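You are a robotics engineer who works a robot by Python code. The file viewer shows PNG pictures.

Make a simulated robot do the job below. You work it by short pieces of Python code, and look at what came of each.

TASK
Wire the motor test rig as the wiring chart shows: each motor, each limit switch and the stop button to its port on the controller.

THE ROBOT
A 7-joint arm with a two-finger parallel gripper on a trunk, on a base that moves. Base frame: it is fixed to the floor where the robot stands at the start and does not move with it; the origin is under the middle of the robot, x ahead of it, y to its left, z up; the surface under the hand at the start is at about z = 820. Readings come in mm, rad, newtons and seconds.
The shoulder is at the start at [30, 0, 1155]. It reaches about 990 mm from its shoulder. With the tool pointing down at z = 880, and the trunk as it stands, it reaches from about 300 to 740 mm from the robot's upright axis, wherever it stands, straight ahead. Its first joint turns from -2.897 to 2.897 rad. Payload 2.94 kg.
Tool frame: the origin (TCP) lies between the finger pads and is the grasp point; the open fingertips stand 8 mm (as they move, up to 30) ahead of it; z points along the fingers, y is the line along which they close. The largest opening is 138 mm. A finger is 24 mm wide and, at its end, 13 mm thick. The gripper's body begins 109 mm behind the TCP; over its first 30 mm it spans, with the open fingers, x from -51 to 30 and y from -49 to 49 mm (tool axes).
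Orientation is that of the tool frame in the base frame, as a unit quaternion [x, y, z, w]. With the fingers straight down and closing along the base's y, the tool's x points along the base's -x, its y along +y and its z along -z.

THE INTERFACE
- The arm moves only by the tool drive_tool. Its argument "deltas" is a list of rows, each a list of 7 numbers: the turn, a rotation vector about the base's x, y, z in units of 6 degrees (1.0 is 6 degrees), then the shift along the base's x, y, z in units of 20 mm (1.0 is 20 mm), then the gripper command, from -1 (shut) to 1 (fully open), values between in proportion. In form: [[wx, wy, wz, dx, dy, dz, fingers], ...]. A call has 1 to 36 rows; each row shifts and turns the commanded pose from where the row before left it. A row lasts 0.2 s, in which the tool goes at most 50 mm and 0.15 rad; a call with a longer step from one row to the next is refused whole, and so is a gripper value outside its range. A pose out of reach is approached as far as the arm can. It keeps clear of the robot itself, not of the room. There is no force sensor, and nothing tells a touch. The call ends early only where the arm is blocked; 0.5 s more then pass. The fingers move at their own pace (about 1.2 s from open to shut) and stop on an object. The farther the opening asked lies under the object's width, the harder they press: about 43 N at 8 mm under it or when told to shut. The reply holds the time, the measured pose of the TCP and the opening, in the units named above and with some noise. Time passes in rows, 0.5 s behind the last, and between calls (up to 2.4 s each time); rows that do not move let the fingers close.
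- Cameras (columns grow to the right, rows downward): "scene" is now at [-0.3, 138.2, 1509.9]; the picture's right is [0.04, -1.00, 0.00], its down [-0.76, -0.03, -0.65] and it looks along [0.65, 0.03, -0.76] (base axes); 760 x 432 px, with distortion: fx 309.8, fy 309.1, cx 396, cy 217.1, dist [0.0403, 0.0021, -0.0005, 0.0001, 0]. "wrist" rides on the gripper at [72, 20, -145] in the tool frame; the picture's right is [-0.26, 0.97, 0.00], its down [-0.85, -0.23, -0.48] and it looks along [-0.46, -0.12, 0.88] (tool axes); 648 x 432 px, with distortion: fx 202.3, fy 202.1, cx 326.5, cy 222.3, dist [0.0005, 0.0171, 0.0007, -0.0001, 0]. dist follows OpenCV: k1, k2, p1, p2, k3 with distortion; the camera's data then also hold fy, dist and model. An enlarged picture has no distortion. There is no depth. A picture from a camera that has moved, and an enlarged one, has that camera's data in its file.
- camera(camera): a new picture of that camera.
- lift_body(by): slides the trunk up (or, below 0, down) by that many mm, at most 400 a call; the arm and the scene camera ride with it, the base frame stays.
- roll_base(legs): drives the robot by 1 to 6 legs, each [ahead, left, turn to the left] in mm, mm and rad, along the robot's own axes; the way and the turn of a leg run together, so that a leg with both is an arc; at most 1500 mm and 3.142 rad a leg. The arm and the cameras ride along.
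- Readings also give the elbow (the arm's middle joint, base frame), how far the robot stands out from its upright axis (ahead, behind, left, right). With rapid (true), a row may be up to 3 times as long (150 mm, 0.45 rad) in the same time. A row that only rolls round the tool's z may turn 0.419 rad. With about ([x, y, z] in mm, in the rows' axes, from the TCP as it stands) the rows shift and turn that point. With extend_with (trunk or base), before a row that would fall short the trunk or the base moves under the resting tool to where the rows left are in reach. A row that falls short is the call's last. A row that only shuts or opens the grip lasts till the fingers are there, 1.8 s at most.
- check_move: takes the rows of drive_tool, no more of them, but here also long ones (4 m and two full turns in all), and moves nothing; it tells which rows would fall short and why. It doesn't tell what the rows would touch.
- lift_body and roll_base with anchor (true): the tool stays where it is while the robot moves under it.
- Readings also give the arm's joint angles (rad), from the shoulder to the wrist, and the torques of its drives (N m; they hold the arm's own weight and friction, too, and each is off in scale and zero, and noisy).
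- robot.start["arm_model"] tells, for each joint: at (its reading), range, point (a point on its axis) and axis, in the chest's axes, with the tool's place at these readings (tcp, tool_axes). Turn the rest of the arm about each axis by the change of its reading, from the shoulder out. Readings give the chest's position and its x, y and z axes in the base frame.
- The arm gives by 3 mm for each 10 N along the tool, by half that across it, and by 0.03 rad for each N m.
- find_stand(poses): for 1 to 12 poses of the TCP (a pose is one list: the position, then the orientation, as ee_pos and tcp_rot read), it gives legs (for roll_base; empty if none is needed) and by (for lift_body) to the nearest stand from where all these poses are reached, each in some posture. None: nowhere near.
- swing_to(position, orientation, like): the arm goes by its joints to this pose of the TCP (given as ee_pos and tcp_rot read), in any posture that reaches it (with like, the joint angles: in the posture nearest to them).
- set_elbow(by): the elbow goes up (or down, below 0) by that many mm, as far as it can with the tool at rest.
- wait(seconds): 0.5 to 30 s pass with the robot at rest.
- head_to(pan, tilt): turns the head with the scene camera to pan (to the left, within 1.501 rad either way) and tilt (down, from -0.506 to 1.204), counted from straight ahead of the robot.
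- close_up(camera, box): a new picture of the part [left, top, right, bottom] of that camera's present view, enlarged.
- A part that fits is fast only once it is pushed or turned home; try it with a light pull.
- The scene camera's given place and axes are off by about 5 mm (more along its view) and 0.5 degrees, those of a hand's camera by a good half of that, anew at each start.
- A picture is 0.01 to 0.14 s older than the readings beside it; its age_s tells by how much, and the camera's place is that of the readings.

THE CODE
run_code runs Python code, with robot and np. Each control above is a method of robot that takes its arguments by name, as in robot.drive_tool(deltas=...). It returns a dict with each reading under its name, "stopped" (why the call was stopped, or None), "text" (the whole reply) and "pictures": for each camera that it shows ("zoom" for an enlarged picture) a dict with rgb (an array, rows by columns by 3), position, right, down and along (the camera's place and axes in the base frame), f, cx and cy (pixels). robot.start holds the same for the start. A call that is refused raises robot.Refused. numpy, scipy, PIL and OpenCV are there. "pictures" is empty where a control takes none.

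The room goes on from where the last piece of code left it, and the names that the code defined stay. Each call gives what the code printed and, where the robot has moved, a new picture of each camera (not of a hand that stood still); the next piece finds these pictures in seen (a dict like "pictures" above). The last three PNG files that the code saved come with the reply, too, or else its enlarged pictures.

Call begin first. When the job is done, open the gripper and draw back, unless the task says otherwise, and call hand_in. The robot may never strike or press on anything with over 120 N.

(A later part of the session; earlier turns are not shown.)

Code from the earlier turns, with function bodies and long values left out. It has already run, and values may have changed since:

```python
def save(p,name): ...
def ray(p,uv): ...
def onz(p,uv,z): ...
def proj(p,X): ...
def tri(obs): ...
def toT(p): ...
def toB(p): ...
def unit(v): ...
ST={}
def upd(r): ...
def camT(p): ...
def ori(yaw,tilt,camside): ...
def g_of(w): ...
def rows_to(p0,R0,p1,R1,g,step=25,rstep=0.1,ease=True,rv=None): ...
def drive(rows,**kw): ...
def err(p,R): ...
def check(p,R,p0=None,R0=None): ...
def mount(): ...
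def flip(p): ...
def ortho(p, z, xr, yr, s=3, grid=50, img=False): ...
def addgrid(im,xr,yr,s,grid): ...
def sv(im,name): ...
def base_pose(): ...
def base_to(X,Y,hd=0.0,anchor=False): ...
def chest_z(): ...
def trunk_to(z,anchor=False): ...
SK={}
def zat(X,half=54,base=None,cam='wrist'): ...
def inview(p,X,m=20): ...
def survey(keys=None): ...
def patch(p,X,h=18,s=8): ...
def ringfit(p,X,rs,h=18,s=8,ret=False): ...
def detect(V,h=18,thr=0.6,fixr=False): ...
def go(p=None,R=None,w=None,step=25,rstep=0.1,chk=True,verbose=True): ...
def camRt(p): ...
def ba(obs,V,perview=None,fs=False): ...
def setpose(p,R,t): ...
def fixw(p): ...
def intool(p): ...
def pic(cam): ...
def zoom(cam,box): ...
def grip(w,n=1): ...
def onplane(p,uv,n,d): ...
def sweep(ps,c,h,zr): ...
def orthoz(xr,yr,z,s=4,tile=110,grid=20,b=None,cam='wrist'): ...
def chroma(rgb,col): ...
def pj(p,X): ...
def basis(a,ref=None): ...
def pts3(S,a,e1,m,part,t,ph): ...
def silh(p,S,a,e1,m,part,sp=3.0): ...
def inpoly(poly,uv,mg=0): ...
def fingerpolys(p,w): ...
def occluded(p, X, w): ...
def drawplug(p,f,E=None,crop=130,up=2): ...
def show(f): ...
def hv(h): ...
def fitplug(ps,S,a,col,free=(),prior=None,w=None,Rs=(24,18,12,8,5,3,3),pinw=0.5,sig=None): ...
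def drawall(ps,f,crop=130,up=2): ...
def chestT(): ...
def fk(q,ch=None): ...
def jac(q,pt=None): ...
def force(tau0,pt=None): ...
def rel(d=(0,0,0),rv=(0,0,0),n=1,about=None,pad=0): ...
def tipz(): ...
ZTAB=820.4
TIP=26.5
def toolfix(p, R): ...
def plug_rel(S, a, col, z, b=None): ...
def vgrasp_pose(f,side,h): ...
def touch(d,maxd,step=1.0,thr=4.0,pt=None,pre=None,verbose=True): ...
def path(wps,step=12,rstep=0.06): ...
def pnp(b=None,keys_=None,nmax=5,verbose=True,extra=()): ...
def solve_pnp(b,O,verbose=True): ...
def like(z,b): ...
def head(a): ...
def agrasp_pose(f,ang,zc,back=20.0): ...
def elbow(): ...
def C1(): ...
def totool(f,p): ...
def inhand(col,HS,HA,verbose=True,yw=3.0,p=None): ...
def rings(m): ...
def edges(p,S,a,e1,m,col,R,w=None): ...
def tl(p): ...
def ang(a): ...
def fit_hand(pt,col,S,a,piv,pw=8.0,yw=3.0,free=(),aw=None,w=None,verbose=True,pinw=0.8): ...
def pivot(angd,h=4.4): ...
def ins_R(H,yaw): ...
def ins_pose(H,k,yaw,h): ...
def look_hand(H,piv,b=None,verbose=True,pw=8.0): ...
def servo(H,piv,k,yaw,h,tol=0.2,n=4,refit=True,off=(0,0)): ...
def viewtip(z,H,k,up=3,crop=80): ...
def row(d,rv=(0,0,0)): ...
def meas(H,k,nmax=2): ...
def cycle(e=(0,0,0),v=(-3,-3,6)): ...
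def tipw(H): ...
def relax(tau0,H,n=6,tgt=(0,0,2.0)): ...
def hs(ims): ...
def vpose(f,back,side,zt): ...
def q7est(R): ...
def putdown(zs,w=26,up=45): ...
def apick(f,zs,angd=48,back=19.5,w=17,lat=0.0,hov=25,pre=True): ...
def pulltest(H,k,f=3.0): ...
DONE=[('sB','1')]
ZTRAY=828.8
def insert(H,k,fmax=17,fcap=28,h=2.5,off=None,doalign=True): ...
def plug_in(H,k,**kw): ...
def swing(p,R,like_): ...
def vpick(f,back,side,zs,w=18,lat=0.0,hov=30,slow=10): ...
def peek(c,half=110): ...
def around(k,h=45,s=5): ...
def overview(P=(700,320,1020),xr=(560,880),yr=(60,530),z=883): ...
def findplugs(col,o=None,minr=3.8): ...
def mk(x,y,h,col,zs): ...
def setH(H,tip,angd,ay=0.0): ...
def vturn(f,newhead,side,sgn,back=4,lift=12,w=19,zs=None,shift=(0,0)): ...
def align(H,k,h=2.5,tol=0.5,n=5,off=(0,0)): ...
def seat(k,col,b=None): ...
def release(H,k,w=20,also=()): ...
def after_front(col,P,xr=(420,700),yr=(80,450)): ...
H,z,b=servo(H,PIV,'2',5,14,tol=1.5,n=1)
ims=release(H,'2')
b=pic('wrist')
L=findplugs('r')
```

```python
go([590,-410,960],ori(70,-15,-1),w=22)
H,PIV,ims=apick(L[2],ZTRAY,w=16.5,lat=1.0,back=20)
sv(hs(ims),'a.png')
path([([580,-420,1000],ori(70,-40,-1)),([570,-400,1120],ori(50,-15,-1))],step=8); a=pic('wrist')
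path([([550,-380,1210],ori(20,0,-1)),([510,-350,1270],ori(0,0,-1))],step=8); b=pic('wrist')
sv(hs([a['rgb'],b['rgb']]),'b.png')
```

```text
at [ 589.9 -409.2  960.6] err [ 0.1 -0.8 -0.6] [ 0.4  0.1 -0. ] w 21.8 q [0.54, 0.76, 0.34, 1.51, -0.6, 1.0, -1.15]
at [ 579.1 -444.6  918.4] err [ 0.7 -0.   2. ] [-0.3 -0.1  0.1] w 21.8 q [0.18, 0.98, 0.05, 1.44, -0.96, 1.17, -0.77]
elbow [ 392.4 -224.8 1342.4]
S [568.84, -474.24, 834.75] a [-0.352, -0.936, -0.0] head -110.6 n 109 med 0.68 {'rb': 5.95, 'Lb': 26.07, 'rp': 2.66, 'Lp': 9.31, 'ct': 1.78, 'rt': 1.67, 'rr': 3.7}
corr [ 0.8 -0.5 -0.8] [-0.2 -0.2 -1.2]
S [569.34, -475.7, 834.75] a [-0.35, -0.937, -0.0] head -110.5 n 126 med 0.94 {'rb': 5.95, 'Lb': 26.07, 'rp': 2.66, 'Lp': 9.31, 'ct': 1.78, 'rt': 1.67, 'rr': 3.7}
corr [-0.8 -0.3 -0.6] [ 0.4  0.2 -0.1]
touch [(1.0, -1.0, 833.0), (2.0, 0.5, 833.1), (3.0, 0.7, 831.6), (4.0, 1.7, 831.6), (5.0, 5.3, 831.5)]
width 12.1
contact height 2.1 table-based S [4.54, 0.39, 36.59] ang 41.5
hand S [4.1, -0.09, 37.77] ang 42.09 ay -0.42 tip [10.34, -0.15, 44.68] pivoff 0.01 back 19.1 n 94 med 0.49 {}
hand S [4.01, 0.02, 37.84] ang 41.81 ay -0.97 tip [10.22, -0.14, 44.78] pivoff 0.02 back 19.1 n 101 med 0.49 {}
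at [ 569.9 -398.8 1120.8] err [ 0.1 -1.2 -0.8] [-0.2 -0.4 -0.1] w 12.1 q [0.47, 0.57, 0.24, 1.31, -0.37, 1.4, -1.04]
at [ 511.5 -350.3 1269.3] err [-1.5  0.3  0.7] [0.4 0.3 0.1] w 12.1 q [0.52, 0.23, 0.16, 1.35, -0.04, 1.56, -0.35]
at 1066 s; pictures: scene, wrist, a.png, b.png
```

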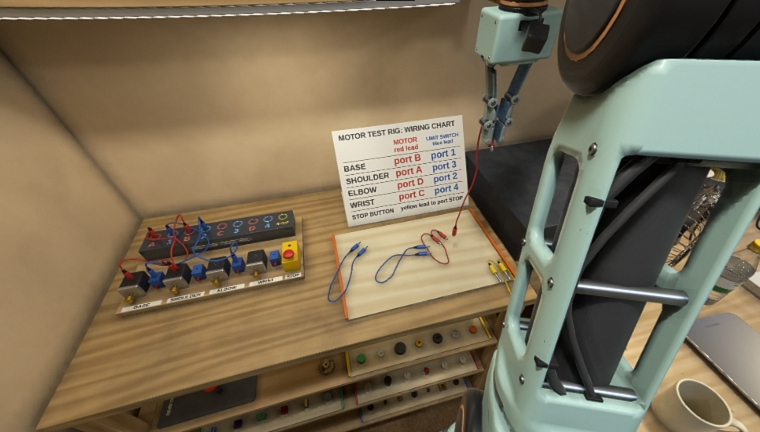

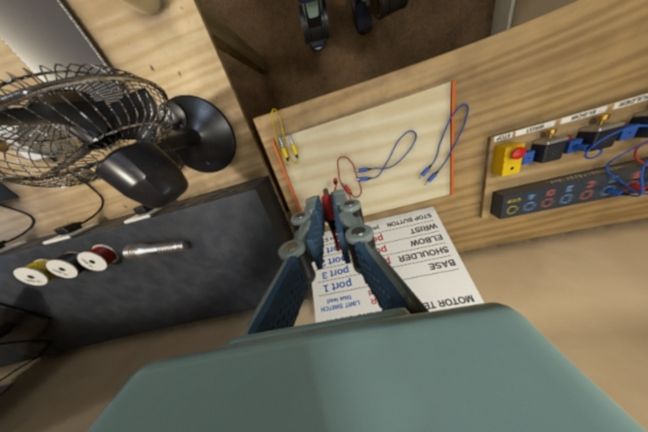

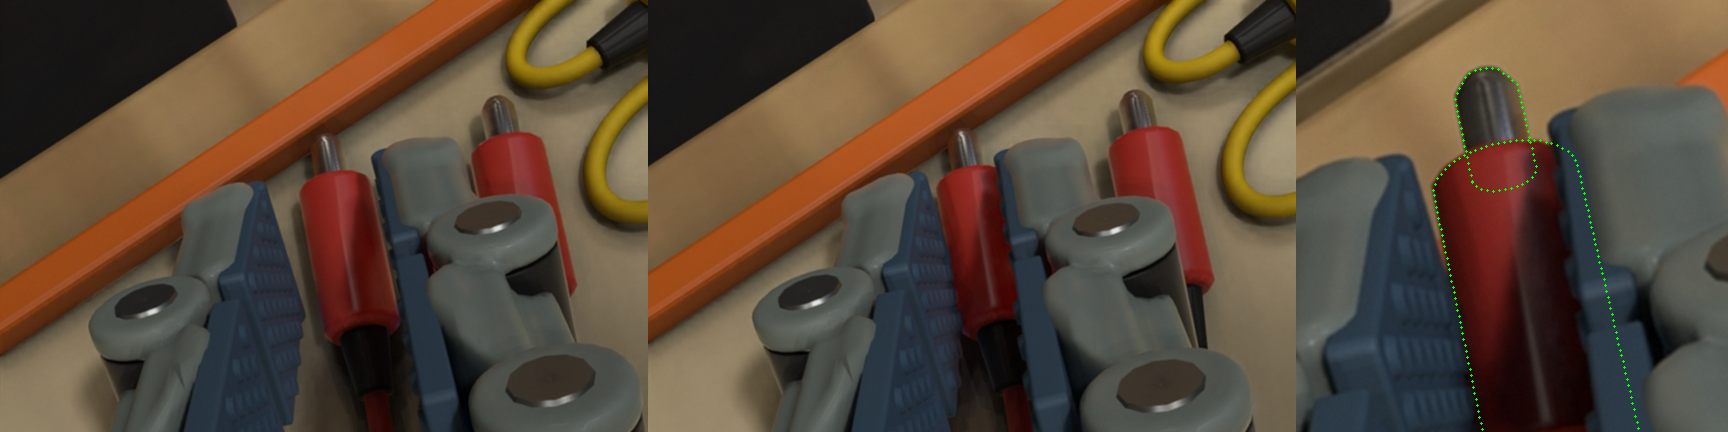

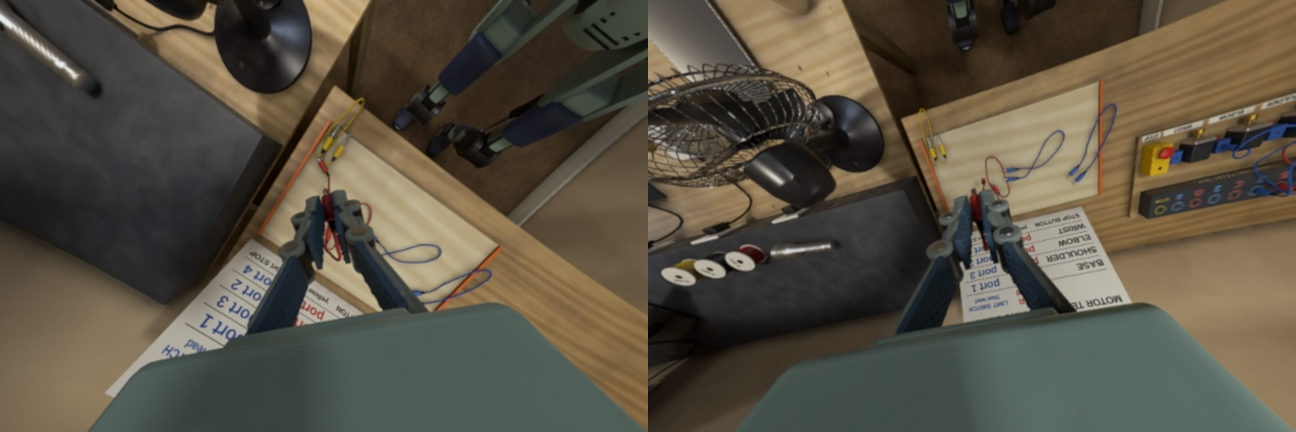

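```python
path([([550,-300,1270],ori(0,0,-1))],step=10)
base_to(-50,150)
upd(robot.head_to(pan=0.0,tilt=0.7))
path([([450,380,1260],ori(0,0,-1))],step=10); upd(robot.wait(seconds=2)); print(elbow())
a=peek([500,380,900],110)
path([([450,380,1190],ori(0,0,-1)),([470,310,1120],ori(0,10,-1)),([540,220,1030],ori(0,30,-1))],step=8,rstep=0.06); print(elbow())
trunk_to(1050,anchor=True); trunk_to(960,anchor=True)
P,R=ins_pose(H,'mW',0,50); go(P,R,step=8,rstep=0.06); print(elbow())
H,z,b=servo(H,PIV,'mW',0,15,tol=1.5,n=1)
sv(hs([flip(b),flip(z),drawall([tl(z)],H,crop=108)[::-1,::-1]]),'b.png'); sv(hs([a,peek([620,280,880],100)]),'c.png')
```

```text
at [ 549.4 -299.7 1270.9] err [ 0.6 -0.3 -0.9] [0.2 0.2 0.2] w 12.1 q [0.41, 0.3, 0.2, 1.26, -0.06, 1.58, -0.22]
base (array([-56.8, 154.5]), 0.004999999999999949) tcp [ 449.1   29.1 1270.4]
at [ 449.7  379.6 1259.5] err [0.3 0.4 0.5] [0.1 0.2 0.3] w 12.1 q [-0.2, 0.43, 0.38, 1.13, -0.15, 1.61, 0.55]
[ 150.2  200.  1487.1]
at [ 539.1  220.9 1029.7] err [ 0.9 -0.9  0.3] [ 0.1 -0.1 -0.3] w 12.1 q [-0.02, 0.38, 0.15, 2.0, -0.47, 0.29, 0.57]
[ 141.   164.1 1494.2]
chest 1049.9 tcp [ 538.4  220.3 1032. ]
chest 963.5 tcp [ 538.4  220.4 1032.1]
at [650.4 186.2 969. ] err [0.6 0.5 2.3] [0.2 0.  0.2] w 12.1 q [0.13, 0.38, 0.24, 1.63, -0.32, 0.44, 0.32]
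[ 140.8  141.7 1283.8]
servo e [0.05, 0.35, -33.21] rv [0.1, -1.9, 0.2] ang 43.6 tip [10.81, -0.02, 44.08] pnp 6 med 0.43
servo e [-1.49, -0.21, 0.03] rv [0.2, 0.7, 0.1] ang 43.2 tip [10.66, -0.1, 44.19] pnp 5 med 0.52
at 1105 s; pictures: scene, wrist, b.png, c.png
```

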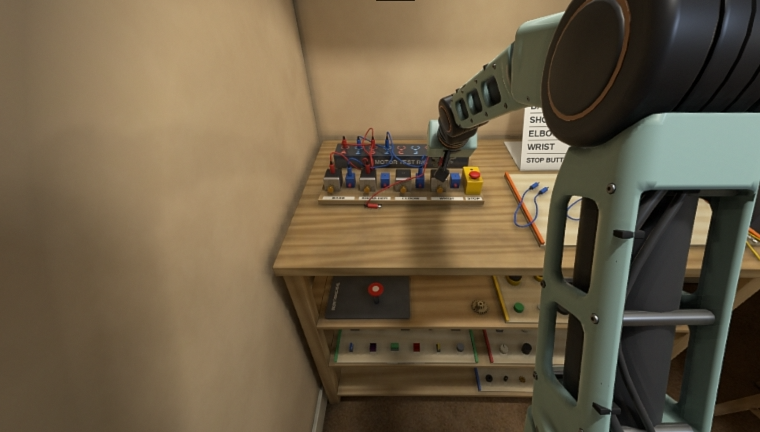

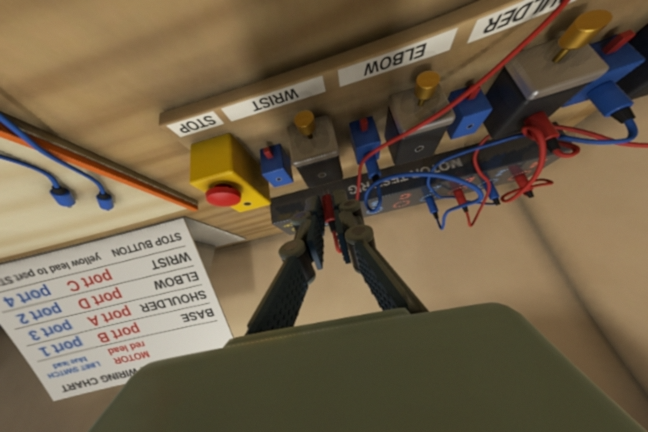

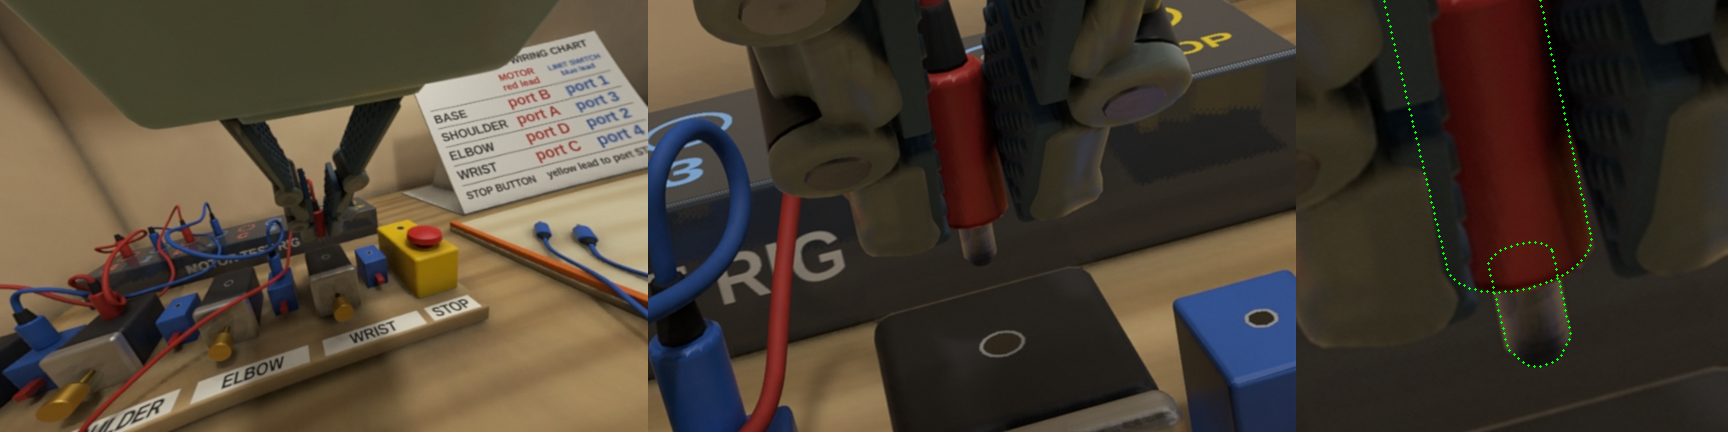

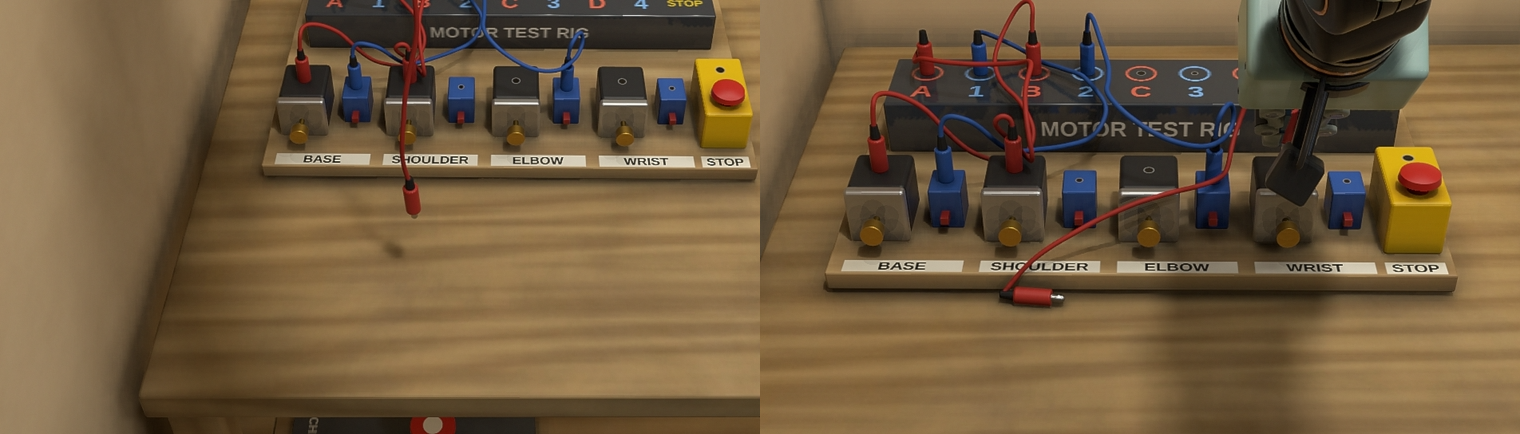

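```python
im=orthoz((540,660),(300,420),826.4,s=4,tile=200,grid=10,cam='scene'); Ls=findplugs('r')
b=pnp(); im2=orthoz((540,660),(300,420),826.4,s=4,tile=200,grid=10,b=b)
sv(hs([im,im2]),'a.png')
```

```text
plug 0 [599.5 354.3] head -102.2 area 524 len 26.6
pnp ['mW', 'mE', 'sW', 'st', 'sS', 'C'] dt [0.88, -0.29, -0.42] dr [0.01, -0.01, -0.04] res 0.21 tp-ee [1.2, -0.1, 1.1]
at 1105 s; pictures: a.png
```

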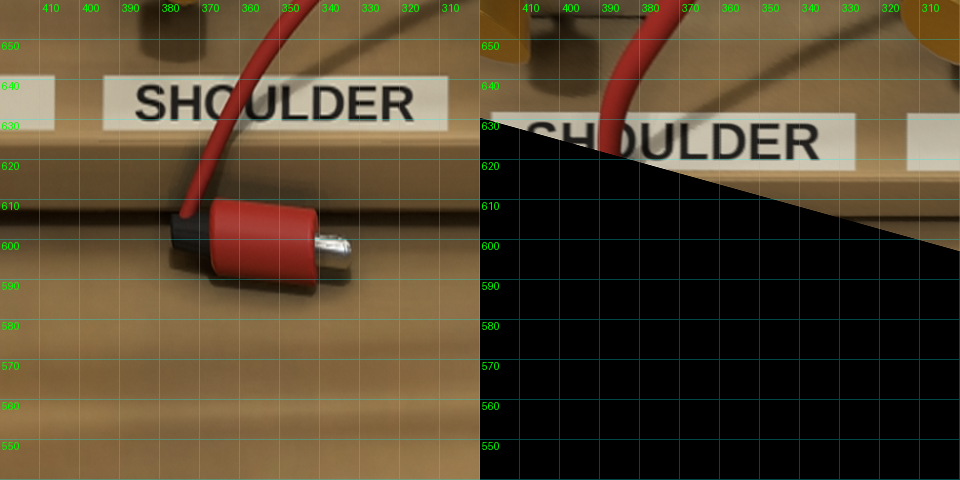

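```python
path([([620,200,1010],ori(0,35,-1)),([540,260,1040],ori(0,15,-1))],step=8)
trunk_to(1130)
path([([450,230,1255],ori(0,0,-1))],step=8); upd(robot.wait(seconds=2))
path([([425,230,1190],ori(0,0,-1)),([450,220,1130],ori(0,8,-1))],step=8); a=peek([520,250,880],100)
path([([540,200,1040],ori(0,30,-1))],step=8,rstep=0.06); print(elbow())
trunk_to(1040,anchor=True); trunk_to(960,anchor=True)
P,R=ins_pose(H,'mW',0,50); go(P,R,step=8,rstep=0.06); print(elbow())
H,z,b=servo(H,PIV,'mW',0,15,tol=1.5,n=1)
sv(hs([flip(b),flip(z),drawall([tl(z)],H,crop=108)[::-1,::-1]]),'b.png'); sv(hs([a,peek([600,240,880],100)]),'c.png')
```

```text
at [ 539.1  258.6 1039.9] err [0.9 1.4 0.1] [-0.3 -0.3 -0. ] w 12.1 q [0.03, 0.36, 0.33, 1.29, -0.18, 1.27, 0.3]
chest 1127.1 tcp [ 541.1  259.1 1207. ]
at [ 449.1  229.6 1254.7] err [0.9 0.4 0.3] [-0.2  0.2  0.3] w 12.1 q [0.1, 0.29, 0.34, 1.22, -0.09, 1.65, 0.24]
at [ 450.6  220.3 1130.6] err [-0.6 -0.3 -0.6] [ 0.4  0.  -0.1] w 12.1 q [0.13, 0.18, 0.32, 1.71, -0.1, 1.12, 0.22]
at [ 537.8  199.2 1040.5] err [ 2.2  0.8 -0.5] [-0.1 -0.2 -0.1] w 12.1 q [0.09, 0.28, 0.22, 1.96, -0.29, 0.41, 0.35]
[ 108.7  150.8 1463. ]
chest 1039.1 tcp [ 537.9  198.3 1041. ]
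chest 960.8 tcp [ 537.7  198.7 1041.3]
at [652.7 187.6 969. ] err [-2.  -1.   1.6] [-0.1 -0.   0.2] w 12.1 q [0.11, 0.37, 0.22, 1.65, -0.32, 0.39, 0.32]
[ 136.7  143.4 1280.5]
servo e [-1.9, -1.68, -32.44] rv [-0.3, -0.5, 0.1] ang 43.8 tip [10.86, 0.06, 44.04] pnp 5 med 0.28
servo e [-0.42, 0.03, -1.42] rv [-0.3, -0.0, 0.1] ang 43.3 tip [10.7, 0.01, 44.16] pnp 5 med 0.54
at 1137 s; pictures: scene, wrist, b.png, c.png
```

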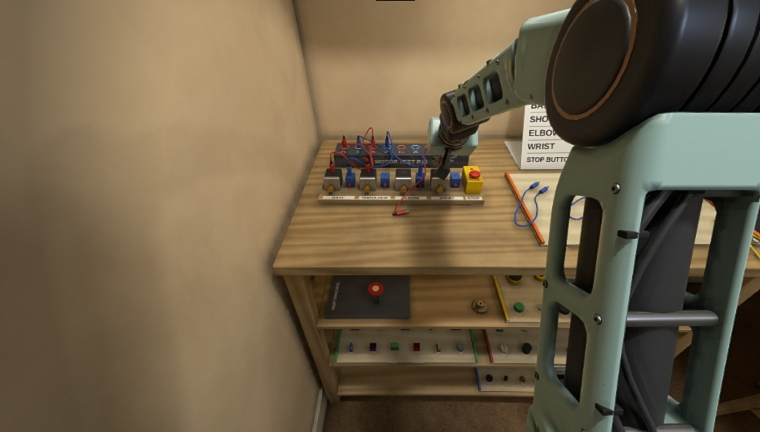

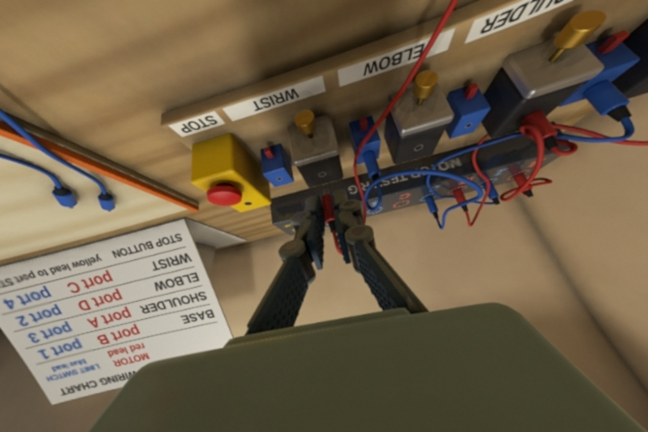

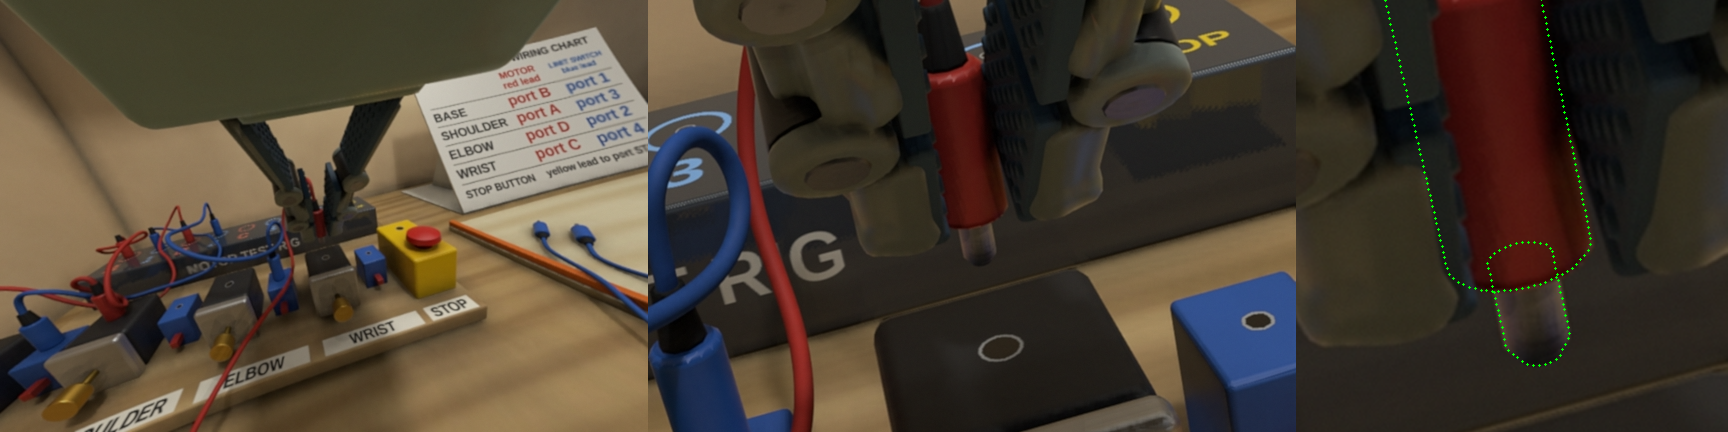

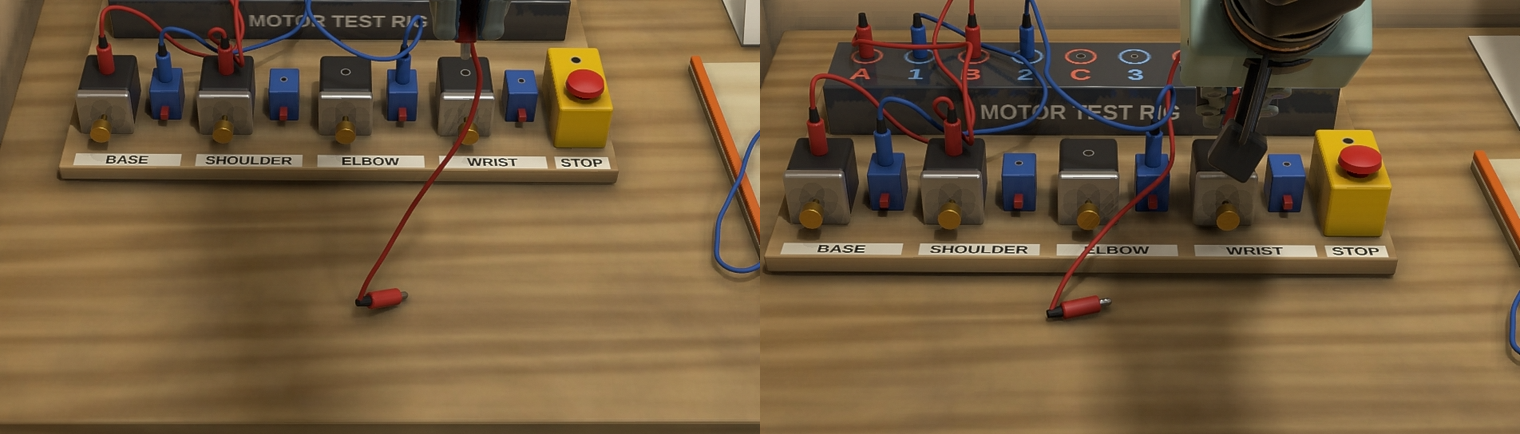

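```python
ok=plug_in(H,'mW',fcap=24)
print(ok)
```

```text
align [0.43, -0.03, 2.15] 4
(0.4 -0.1 1.3|1 -0 -1) (0.3 -0.1 -0.6|3 -0 -2) (0.3 -0.2 -1.1|3 -0 -0) (0.3 -0.2 -1.9|1 -0 2) (0.3 -0.2 -2.4|1 -0 3) (0.3 -0.2 -3.2|0 0 4) (0.4 -0.1 -4.3|1 0 6) (0.4 -0.1 -4.7|-2 0 7) (0.4 -0.1 -5.2|-3 -0 10) (0.4 -0.1 -5.5|0 -0 9) (0.5 -0.2 -5.8|-0 -0 11) (0.6 -0.1 -9.2|-1 0 9) (0.6 -0.1 -9.8|-1 -0 10) (0.6 -0.1 -9.8|-2 -0 14) (0.7 -0.1 -9.8|1 0 13) (0.7 -0.1 -9.8|-3 -1 17) (0.7 -0.1 -9.8|-2 -1 19)
seated
pull [np.float64(14.6), np.float64(12.1), np.float64(8.7), np.float64(5.3), np.float64(2.7), np.float64(0.5), np.float64(-0.1), np.float64(-1.0), np.float64(-5.8)] depth -9.85 -> -9.89
holds True
True
at 1152 s; pictures: scene, wrist, a.png
```

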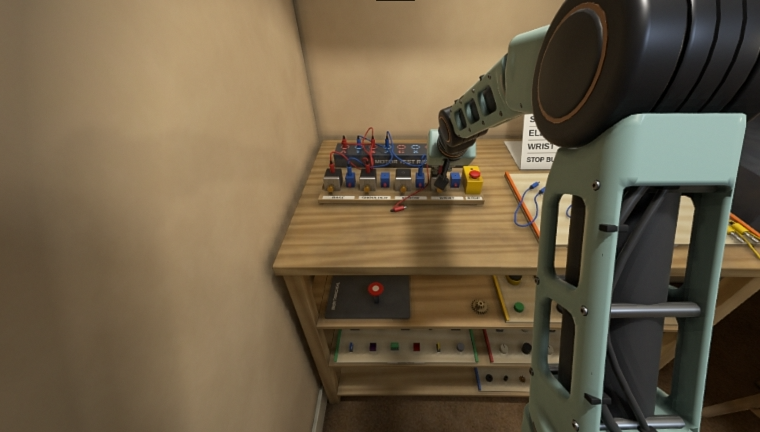

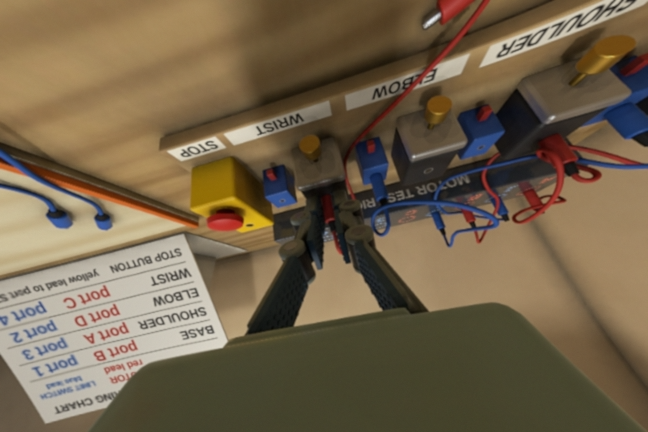

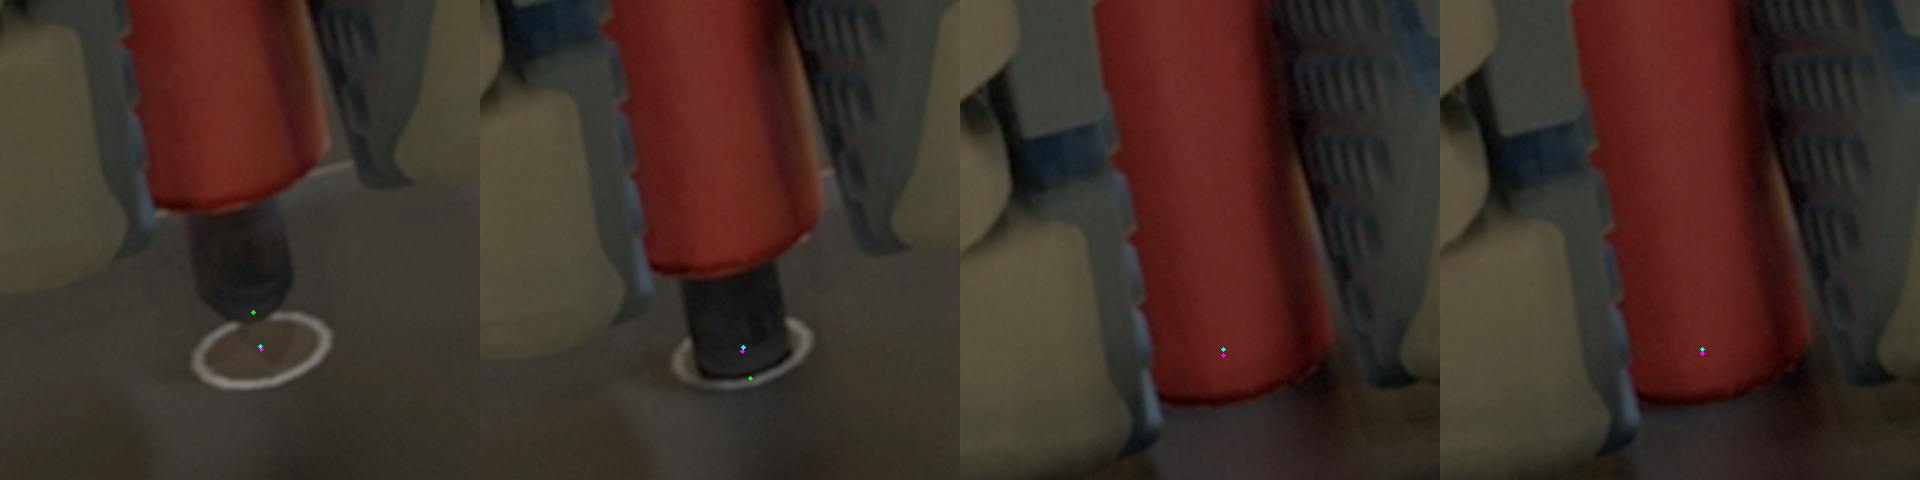

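```python
ims=release(H,'mW')
L=after_front('r',[530,280,960],yr=(150,420))
print(L)
```

```text
relaxed [ 1.5 -0.   1.1]
width 20.2
seat mW gap -0.42 dxy [0.03, -0.15] n 112 med 0.47 pnp 6
at [ 559.6  281.1 1039.6] err [ 0.4 -1.1  0.4] [ 0.2 -0.4  0. ] w 20.5 q [-0.04, 0.44, 0.3, 1.16, -0.21, 1.32, 0.34]
chest 1096.7 tcp [ 559.4  280.2 1039.1]
at [531.3 279.8 962. ] err [-1.3  0.2 -2. ] [-0.1  0.   0. ] w 128.9 q [-0.02, 0.8, 0.33, 1.18, -0.19, 1.36, 0.33]
pnp ['mE', 'sS'] dt [-0.04, -0.42, 1.28] dr [-0.02, -0.02, 0.02] res 0.13 tp-ee [-0.6, -0.6, -2.2]
plug 0 [583.1 295.4] head -74.4 area 359 len 26.9
[{'S': array([586.6, 282.8, 826.4]), 'a': array([ 0.3, -1. ,  0. ]), 'col': 'r', 'm': {'rb': 5.95, 'Lb': 26.07, 'rp': 2.66, 'Lp': 9.31, 'ct': 1.78, 'rt': 1.67, 'rr': 3.7}}]
at 1165 s; pictures: scene, wrist, c.png
```

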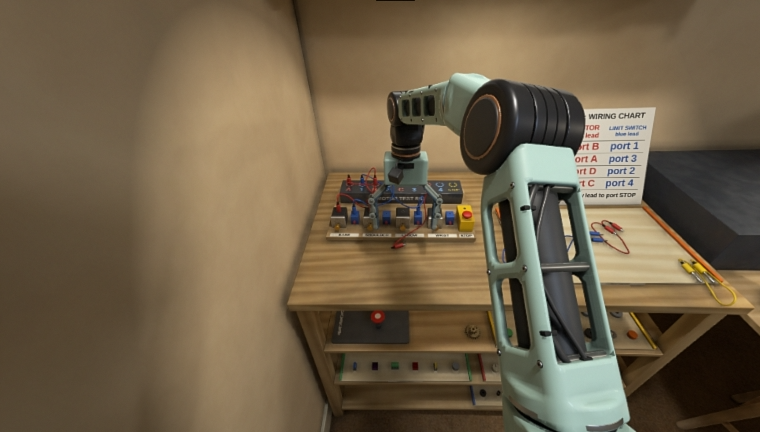

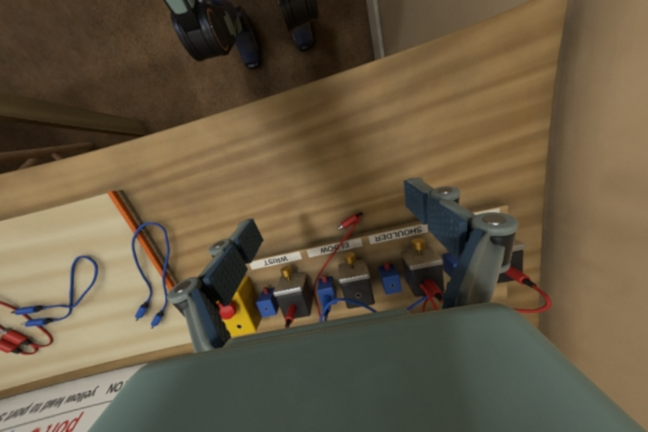

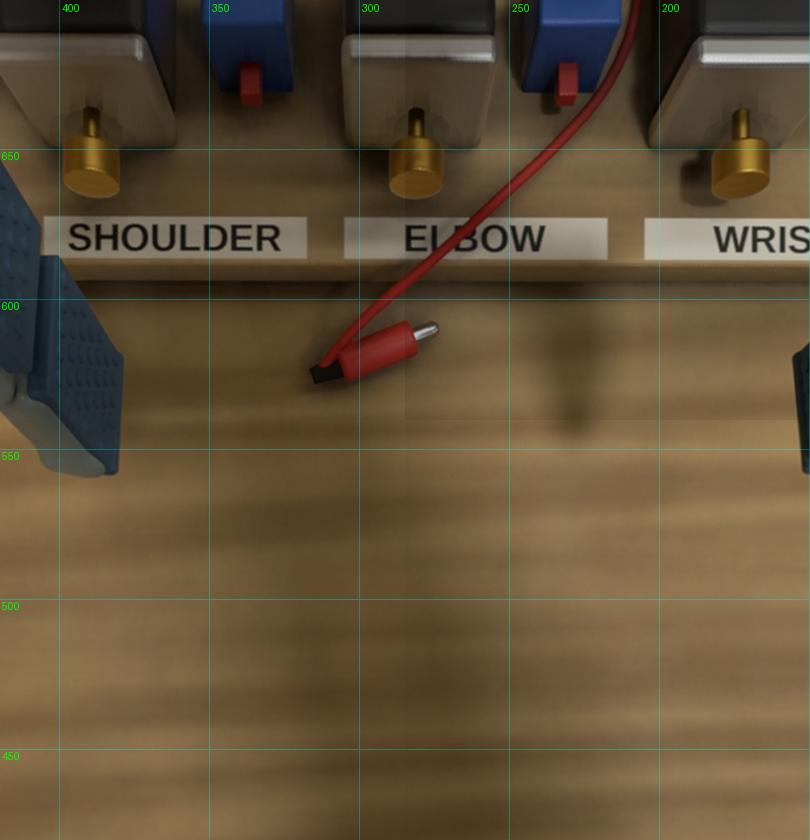

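```python
print(ST['p'],ST['q'],base_pose(),chest_z())
```

```text
[531.3 279.8 962. ] [-0.   0.8  0.3  1.2 -0.2  1.4  0.3] (array([-56.9, 154.8]), 0.004999999999999949) 1096.6
at 1165 s; pictures: none, as the robot has not moved
```

```python
f=L[0]
c=np.array([582.8,294.9,0])-5*hv(20); R=ori(20,0,-1)
go([c[0],c[1],ZTAB+TIP+60],R,w=56); go([c[0],c[1],ZTAB+TIP+26],R,step=10)
p,f=plug_rel(f['S'],f['a'],'r',ZTAB+5.95); show(f)
print(p['tp'],ST['w'],tipz())
mid=f['S']-f['a']*13; print(mid, head(f['a']))
z=zat(mid,70); sv(hs([z['rgb'],p['rgb']]),'a.png')
```

```text
at [578.7 293.4 905.6] err [-0.6 -0.2  1.3] [0.1 0.1 0. ] w 56.1 q [-0.02, 0.87, 0.36, 1.22, -0.31, 1.1, 0.06]
at [575.9 293.2 872.4] err [ 2.2 -0.   0.5] [0.1 0.1 0. ] w 56.1 q [-0.03, 0.91, 0.35, 1.25, -0.32, 1.04, 0.07]
S [587.53, 282.14, 826.33] a [0.365, -0.931, 0.001] head -68.6 n 147 med 0.29 {'rb': 5.95, 'Lb': 26.07, 'rp': 2.66, 'Lp': 9.31, 'ct': 1.78, 'rt': 1.67, 'rr': 3.7}
[575.8 292.7 871.6] 56.1 846.7876025531447
[582.8 294.2 826.3] -68.62035024368728
at 1168 s; pictures: scene, wrist, a.png
```

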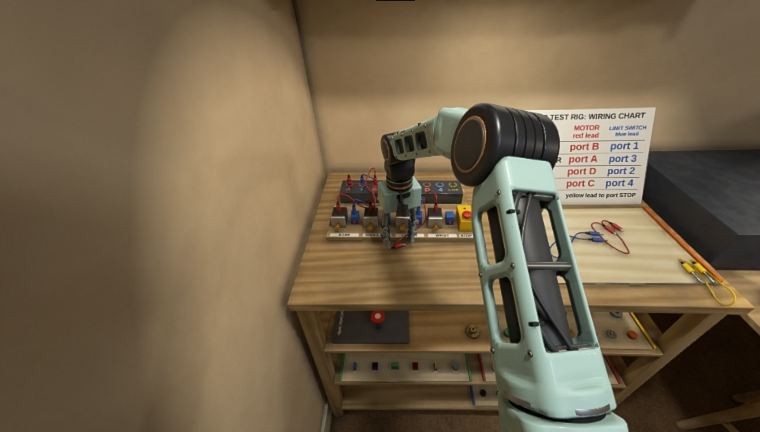

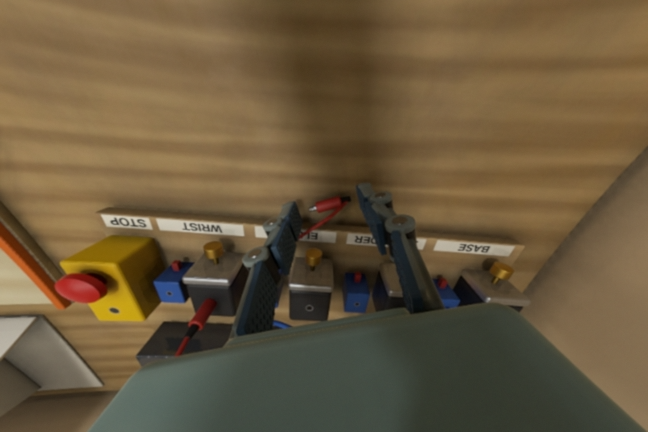

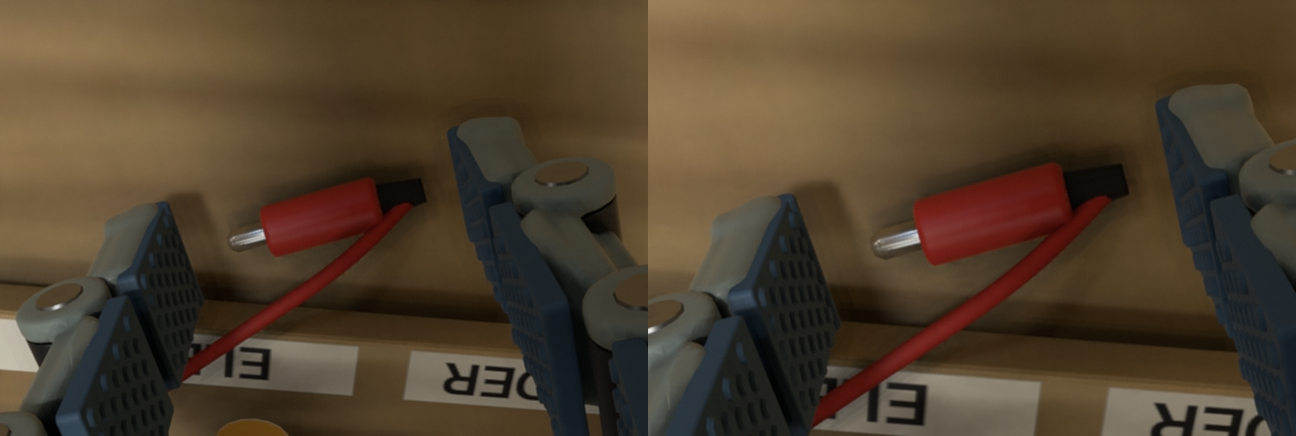

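```python
d=2.5*hv(21.4)+1.2*f['a']; rel([d[0],d[1],0],rv=[0,0,1.3],n=1)
rel([0,0,-(tipz()-ZTAB-10)],n=4); rel([0,0,-2])
s_,hit=touch([0,0,-1],13,thr=3.0); print(tipz()-ZTAB)
rel([0,0,1.5 if hit else 0]); z1=zat(mid,70)
grip(48); z2=zat(mid,70); print(ST['w'])
grip(40.5); z3=zat(mid,70); print(ST['w'])
sv(hs([z1['rgb'],z2['rgb'],z3['rgb']]),'a.png')
```

```text
touch [(1.0, -0.1, 828.4), (2.0, -0.5, 826.5), (3.0, -0.8, 826.5), (4.0, 0.5, 825.7), (5.0, -0.1, 824.2), (6.0, -0.1, 823.7), (7.0, 2.4, 823.7), (8.0, 6.4, 823.6)]
3.178159814771334
width 50.8
50.8
width 45.2
45.2
at 1177 s; pictures: scene, wrist, a.png
```

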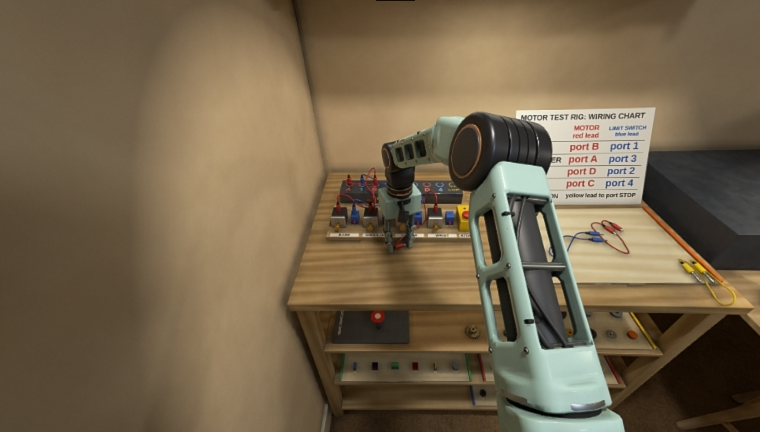

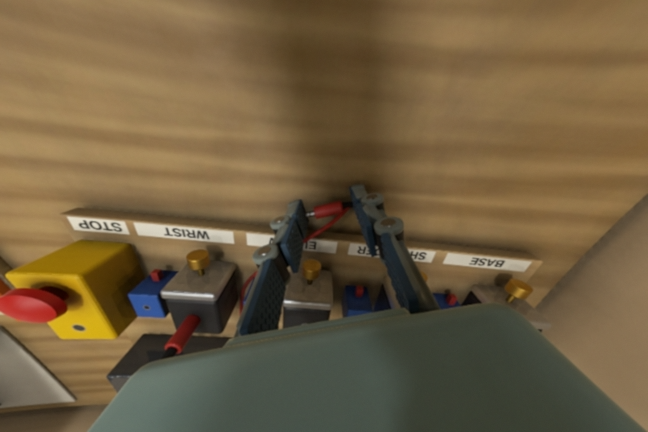

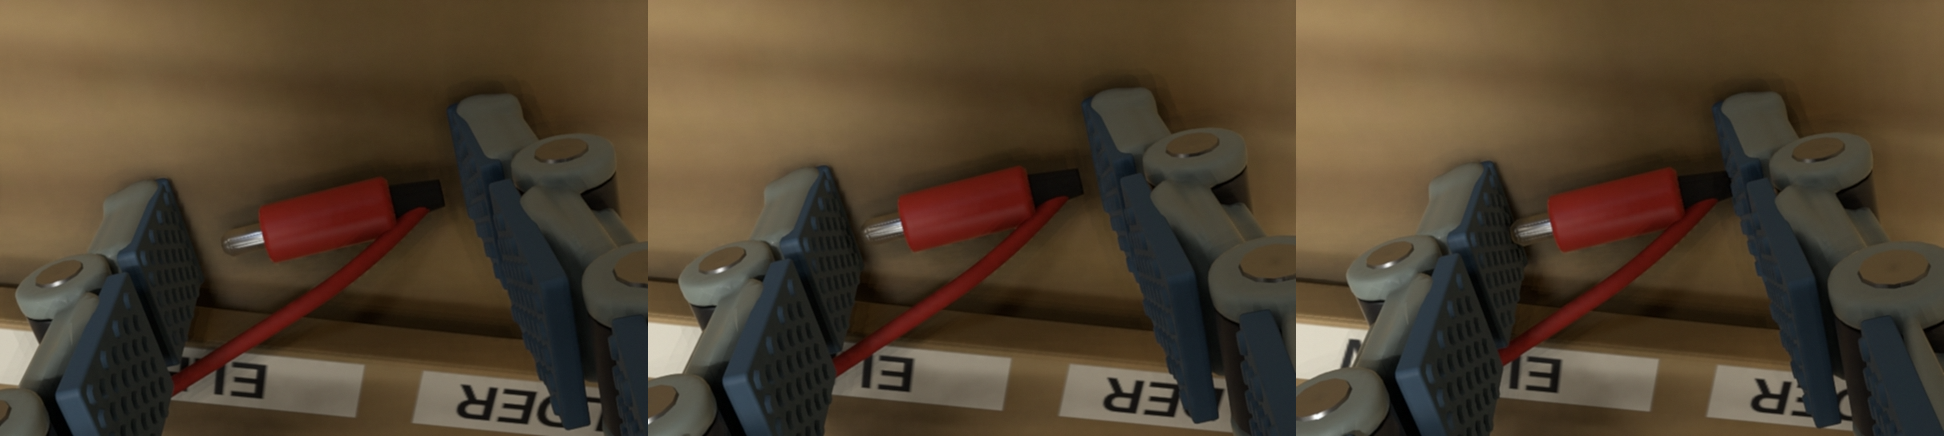

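```python
grip(36.5); z3=zat(mid,70)
rel([0,0,8],n=3); z4=zat(mid+[0,0,8],70); print(ST['w'],ST['p'])
sv(hs([z3['rgb'],z4['rgb']]),'a.png')
```

```text
width 45.2
45.2 [579.2 291.5 856.3]
at 1178 s; pictures: scene, wrist, a.png
```

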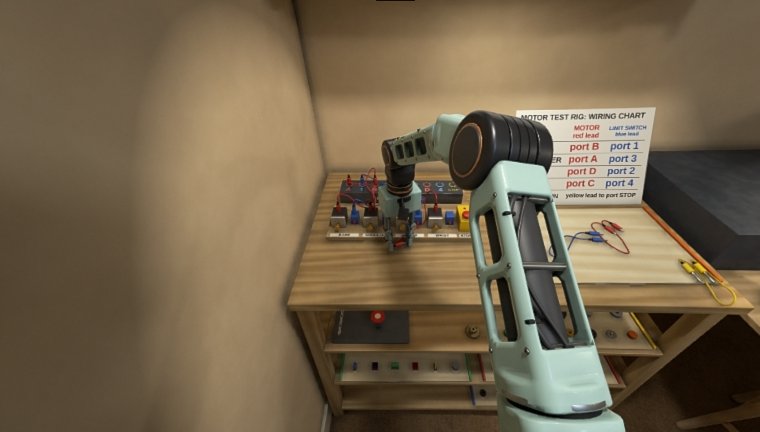

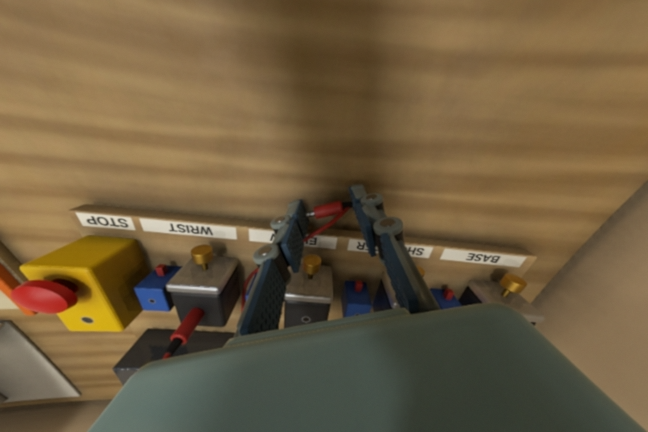

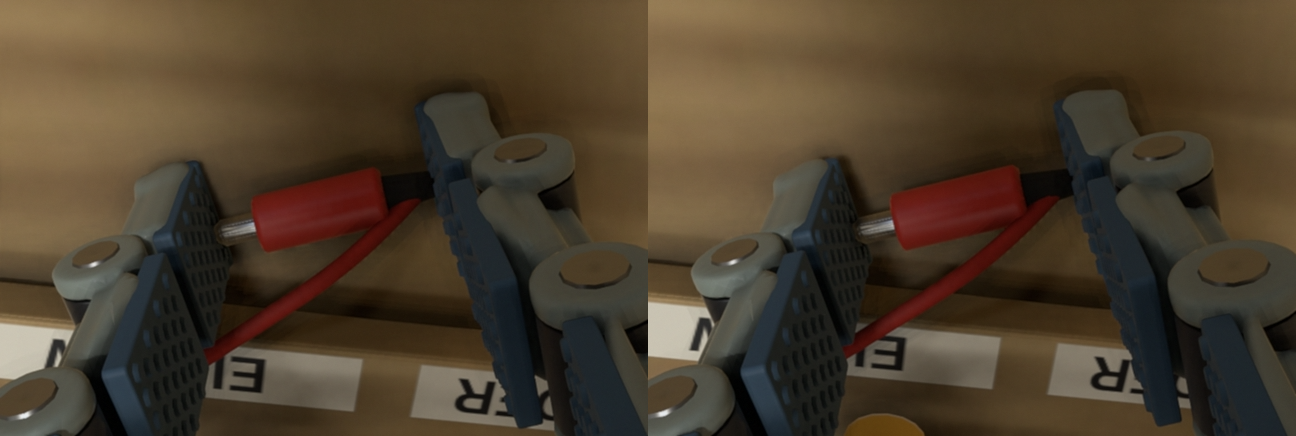

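```python
tail=np.array([576.2,311,0]); off=np.r_[(tail-ST['p'])[:2],0]
rel([-41,-68,0],rv=[0,0,-168],n=32,about=off); print(ST['p'],ST['q'],ST['w'])
z4=zat(ST['p']+[0,0,-20],70)
rel([0,0,-3]); touch([0,0,-1],10,thr=2.5); rel([0,0,1.5]); grip(58); z5=zat(ST['p']+[0,0,-20],70)
rel([0,0,80],n=6); c=ST['p']
im=orthoz((c[0]-70,c[0]+70),(c[1]-70,c[1]+70),ZTAB+6,s=3.1,tile=200,grid=50); L=findplugs('r')
sv(hs([z4['rgb'],z5['rgb'],im]),'a.png')
```

```text
[526.7 260.6 857.4] [-0.4  0.8 -0.3  1.5  0.3  0.9  2.5] 45.2
touch [(1.0, 0.9, 826.9), (2.0, 1.7, 826.0), (3.0, 1.4, 825.5), (4.0, 1.1, 824.9), (5.0, 3.1, 824.9)]
width 58.3
plug 0 [513.8 251.7] head 91.6 area 332 len 26.1
at 1191 s; pictures: scene, wrist, a.png
```

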